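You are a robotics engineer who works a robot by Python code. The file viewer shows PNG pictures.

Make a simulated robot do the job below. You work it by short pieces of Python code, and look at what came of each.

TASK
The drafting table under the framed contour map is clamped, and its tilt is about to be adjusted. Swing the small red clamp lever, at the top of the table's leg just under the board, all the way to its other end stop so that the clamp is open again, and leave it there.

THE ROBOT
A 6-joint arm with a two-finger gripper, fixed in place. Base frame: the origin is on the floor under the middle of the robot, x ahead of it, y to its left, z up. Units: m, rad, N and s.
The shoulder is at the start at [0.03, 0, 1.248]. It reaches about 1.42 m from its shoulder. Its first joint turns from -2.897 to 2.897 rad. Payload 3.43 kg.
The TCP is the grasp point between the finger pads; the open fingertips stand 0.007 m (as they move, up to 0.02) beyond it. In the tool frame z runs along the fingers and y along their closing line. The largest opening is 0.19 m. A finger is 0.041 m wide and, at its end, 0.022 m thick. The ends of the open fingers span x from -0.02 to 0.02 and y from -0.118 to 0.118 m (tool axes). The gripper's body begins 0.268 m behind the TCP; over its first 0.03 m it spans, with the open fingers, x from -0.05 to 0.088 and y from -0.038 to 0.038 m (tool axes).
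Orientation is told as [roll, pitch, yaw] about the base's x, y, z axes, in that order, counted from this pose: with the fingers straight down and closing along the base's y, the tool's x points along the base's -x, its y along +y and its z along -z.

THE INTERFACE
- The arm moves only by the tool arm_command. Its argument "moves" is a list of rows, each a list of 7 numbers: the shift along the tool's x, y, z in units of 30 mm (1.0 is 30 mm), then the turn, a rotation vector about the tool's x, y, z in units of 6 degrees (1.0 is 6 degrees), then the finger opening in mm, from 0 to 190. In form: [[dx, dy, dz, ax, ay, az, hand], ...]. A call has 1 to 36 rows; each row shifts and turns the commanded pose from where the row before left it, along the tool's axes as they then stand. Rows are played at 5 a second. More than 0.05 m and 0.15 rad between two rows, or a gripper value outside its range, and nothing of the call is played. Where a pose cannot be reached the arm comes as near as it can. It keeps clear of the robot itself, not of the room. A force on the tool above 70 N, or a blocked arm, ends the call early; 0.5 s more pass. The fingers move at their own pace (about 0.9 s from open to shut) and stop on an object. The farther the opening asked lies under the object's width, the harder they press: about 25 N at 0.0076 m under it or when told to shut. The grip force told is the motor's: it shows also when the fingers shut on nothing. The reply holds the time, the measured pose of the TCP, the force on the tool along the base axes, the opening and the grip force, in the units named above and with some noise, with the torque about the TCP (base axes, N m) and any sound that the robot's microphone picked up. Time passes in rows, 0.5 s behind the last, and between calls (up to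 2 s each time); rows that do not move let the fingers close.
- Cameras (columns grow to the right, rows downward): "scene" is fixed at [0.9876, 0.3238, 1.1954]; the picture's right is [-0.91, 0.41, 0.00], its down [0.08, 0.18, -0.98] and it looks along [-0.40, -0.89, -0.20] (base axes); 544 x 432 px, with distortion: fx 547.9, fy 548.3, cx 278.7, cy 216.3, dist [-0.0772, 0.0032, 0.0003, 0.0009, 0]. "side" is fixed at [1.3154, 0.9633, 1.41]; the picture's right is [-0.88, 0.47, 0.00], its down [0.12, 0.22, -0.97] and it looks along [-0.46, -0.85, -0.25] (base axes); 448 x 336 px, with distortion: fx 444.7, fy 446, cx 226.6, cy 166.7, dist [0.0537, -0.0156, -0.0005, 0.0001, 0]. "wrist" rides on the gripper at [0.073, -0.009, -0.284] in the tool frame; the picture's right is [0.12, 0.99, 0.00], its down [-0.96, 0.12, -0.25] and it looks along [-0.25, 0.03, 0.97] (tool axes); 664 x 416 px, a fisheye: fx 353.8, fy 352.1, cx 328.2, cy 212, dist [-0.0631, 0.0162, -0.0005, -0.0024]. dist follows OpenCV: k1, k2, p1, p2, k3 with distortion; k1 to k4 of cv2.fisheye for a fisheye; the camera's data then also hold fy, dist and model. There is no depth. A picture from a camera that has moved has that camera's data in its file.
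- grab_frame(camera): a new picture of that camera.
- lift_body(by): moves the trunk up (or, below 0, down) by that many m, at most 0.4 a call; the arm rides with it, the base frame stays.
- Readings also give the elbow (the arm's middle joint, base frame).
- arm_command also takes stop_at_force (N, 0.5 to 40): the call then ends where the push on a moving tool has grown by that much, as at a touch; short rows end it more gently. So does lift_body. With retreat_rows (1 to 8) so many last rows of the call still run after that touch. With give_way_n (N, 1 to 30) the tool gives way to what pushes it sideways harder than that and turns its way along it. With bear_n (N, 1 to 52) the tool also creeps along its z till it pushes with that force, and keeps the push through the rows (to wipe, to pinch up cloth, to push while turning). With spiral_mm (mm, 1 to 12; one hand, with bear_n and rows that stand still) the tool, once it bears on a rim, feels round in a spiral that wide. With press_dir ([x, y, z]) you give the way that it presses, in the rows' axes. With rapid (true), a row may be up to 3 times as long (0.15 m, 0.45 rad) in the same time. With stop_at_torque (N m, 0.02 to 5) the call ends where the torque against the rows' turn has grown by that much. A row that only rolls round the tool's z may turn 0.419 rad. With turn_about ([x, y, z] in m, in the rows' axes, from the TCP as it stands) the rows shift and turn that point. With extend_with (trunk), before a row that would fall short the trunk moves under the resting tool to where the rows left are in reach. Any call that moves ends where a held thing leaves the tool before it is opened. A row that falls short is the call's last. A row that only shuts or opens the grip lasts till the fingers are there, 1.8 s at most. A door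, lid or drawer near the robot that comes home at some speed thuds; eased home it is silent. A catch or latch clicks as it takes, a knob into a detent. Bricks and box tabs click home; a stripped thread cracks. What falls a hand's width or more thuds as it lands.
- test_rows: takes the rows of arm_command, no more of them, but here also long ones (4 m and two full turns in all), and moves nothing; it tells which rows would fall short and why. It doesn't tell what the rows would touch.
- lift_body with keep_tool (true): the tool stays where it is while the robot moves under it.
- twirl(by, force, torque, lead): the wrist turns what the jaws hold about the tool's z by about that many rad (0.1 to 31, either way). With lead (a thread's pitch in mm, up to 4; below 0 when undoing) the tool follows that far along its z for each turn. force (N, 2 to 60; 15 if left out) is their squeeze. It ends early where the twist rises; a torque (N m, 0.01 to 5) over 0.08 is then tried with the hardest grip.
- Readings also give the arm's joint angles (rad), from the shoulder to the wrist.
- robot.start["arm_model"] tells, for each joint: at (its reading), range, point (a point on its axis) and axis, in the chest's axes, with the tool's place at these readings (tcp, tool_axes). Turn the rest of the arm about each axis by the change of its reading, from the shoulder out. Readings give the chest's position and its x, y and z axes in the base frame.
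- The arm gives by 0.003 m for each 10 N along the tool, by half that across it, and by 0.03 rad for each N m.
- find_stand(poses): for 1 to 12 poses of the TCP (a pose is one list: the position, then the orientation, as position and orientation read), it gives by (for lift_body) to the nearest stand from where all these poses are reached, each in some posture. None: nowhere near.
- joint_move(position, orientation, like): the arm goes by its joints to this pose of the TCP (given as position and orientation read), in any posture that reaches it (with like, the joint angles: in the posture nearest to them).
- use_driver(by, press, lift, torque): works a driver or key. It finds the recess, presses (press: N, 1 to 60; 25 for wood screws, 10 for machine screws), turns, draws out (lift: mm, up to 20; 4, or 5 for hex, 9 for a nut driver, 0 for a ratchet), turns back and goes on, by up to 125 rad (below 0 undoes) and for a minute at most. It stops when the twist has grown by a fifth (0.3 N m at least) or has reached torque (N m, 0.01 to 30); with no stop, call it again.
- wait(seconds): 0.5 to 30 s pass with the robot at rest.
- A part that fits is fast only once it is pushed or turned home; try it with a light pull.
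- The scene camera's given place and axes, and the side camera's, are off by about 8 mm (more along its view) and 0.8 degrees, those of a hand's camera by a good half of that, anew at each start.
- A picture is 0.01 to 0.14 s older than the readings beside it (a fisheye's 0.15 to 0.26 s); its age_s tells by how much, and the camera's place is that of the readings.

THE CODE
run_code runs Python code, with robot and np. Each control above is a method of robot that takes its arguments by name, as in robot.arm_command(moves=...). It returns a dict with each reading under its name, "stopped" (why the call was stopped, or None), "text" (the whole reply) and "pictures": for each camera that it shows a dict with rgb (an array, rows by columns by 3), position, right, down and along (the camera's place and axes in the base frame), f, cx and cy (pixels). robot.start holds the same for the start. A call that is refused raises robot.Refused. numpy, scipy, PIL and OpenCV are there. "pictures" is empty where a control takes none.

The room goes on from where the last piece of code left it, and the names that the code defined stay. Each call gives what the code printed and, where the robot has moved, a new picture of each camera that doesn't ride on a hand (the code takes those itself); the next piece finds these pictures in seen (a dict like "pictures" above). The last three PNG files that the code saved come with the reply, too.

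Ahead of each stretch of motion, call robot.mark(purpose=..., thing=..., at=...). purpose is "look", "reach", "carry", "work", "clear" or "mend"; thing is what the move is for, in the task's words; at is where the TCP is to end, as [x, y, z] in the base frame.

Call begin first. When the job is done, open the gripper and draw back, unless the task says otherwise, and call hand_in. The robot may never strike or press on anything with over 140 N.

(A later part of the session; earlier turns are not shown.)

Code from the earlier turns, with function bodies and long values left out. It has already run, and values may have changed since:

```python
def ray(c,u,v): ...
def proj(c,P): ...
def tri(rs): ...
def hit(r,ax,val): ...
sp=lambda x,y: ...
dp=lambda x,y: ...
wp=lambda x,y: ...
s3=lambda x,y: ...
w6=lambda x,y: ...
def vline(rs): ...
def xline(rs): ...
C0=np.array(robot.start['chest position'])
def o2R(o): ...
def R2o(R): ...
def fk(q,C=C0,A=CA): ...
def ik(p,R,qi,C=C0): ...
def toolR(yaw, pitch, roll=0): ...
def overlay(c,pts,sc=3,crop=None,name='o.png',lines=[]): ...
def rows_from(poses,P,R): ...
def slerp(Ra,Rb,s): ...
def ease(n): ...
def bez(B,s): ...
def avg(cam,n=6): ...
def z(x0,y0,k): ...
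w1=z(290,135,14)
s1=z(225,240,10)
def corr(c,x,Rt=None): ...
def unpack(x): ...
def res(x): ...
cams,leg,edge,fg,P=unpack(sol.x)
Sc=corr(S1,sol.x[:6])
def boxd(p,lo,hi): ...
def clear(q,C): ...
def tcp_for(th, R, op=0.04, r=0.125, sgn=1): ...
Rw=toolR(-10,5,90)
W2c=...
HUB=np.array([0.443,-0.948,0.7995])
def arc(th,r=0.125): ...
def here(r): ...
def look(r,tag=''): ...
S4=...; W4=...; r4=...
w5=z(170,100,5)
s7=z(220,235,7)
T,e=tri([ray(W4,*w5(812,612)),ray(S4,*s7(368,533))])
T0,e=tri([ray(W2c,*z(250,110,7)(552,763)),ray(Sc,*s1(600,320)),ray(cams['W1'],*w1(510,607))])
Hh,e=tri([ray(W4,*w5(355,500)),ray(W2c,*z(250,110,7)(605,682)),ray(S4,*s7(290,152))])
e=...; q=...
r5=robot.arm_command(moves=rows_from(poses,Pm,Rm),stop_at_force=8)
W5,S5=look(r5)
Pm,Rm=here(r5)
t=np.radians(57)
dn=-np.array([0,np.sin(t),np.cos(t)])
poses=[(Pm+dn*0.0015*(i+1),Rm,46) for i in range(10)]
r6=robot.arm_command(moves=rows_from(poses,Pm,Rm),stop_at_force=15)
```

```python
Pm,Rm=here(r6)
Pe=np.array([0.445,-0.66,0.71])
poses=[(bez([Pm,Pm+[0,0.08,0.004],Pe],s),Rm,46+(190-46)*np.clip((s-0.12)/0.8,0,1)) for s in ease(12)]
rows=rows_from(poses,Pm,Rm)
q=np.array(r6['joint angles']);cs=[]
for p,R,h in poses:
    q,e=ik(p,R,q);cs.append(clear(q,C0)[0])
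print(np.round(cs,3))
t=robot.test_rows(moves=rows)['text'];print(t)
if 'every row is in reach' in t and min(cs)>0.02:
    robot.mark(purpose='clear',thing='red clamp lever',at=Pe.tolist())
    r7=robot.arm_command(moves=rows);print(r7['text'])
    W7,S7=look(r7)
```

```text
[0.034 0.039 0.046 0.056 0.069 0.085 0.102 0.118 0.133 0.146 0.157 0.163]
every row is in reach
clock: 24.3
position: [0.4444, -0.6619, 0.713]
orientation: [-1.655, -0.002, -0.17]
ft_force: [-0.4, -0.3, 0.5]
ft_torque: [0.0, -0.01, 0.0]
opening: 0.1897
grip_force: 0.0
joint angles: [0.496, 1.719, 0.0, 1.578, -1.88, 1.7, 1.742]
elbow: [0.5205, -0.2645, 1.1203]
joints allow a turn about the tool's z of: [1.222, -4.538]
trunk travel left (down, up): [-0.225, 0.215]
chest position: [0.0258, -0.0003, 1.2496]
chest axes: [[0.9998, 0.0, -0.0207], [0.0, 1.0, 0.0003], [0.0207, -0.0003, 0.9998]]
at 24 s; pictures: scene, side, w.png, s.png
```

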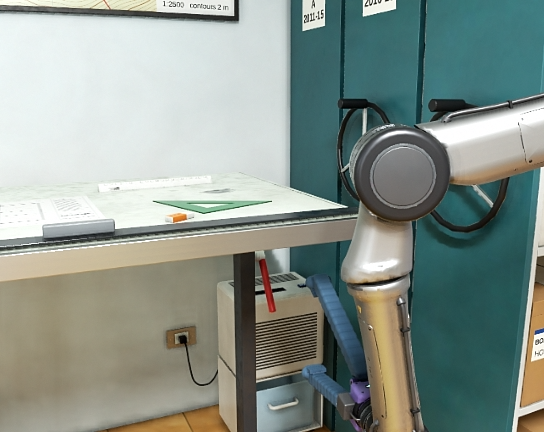

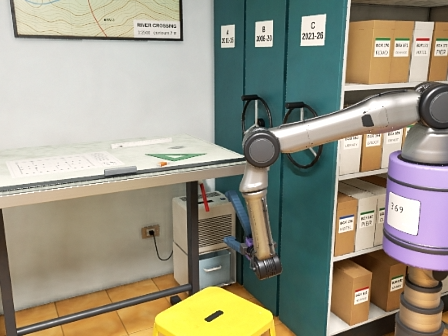

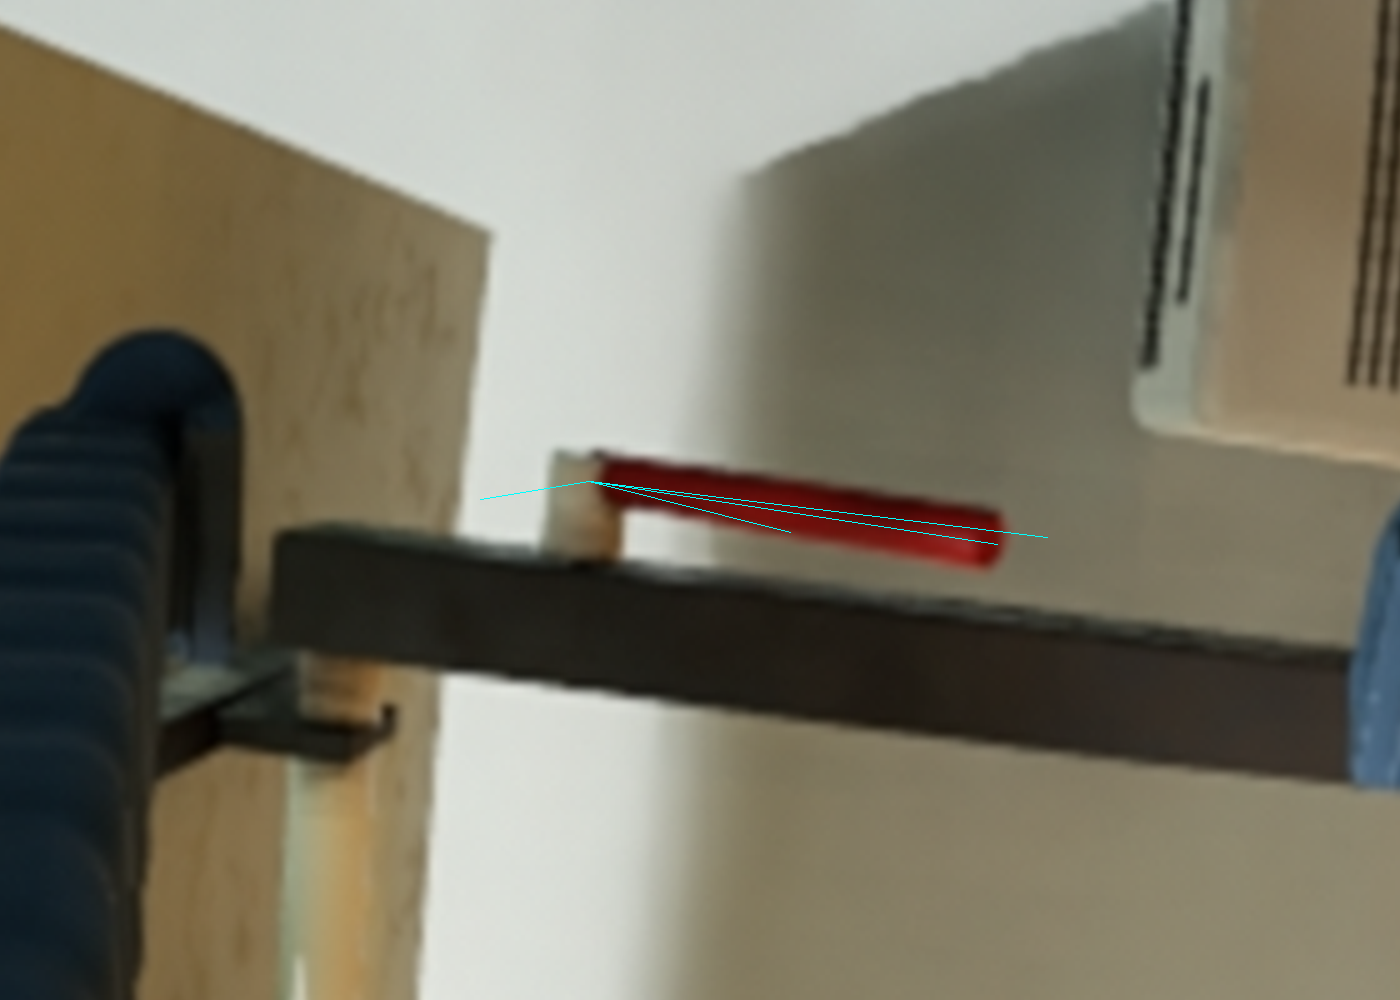

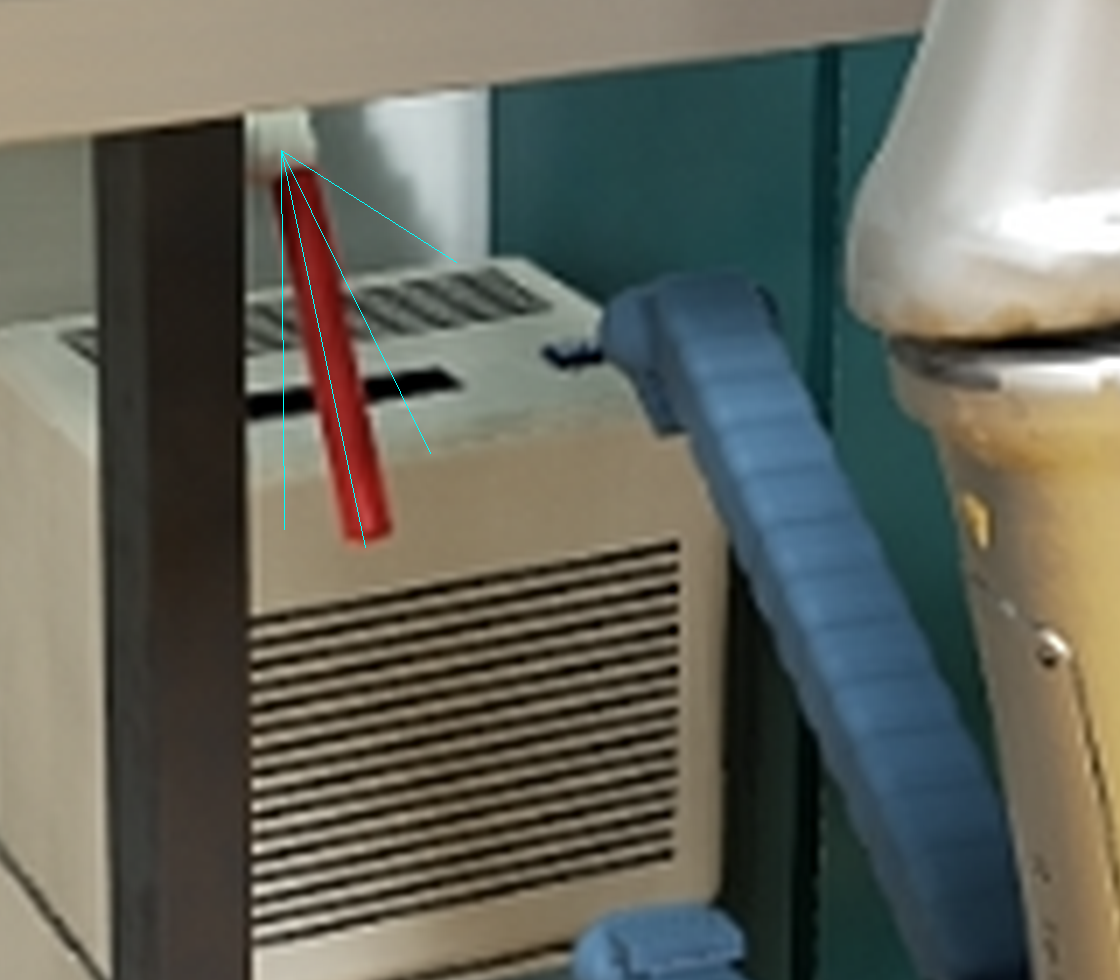

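Request:
hand_in()

```text
Handed in.
```

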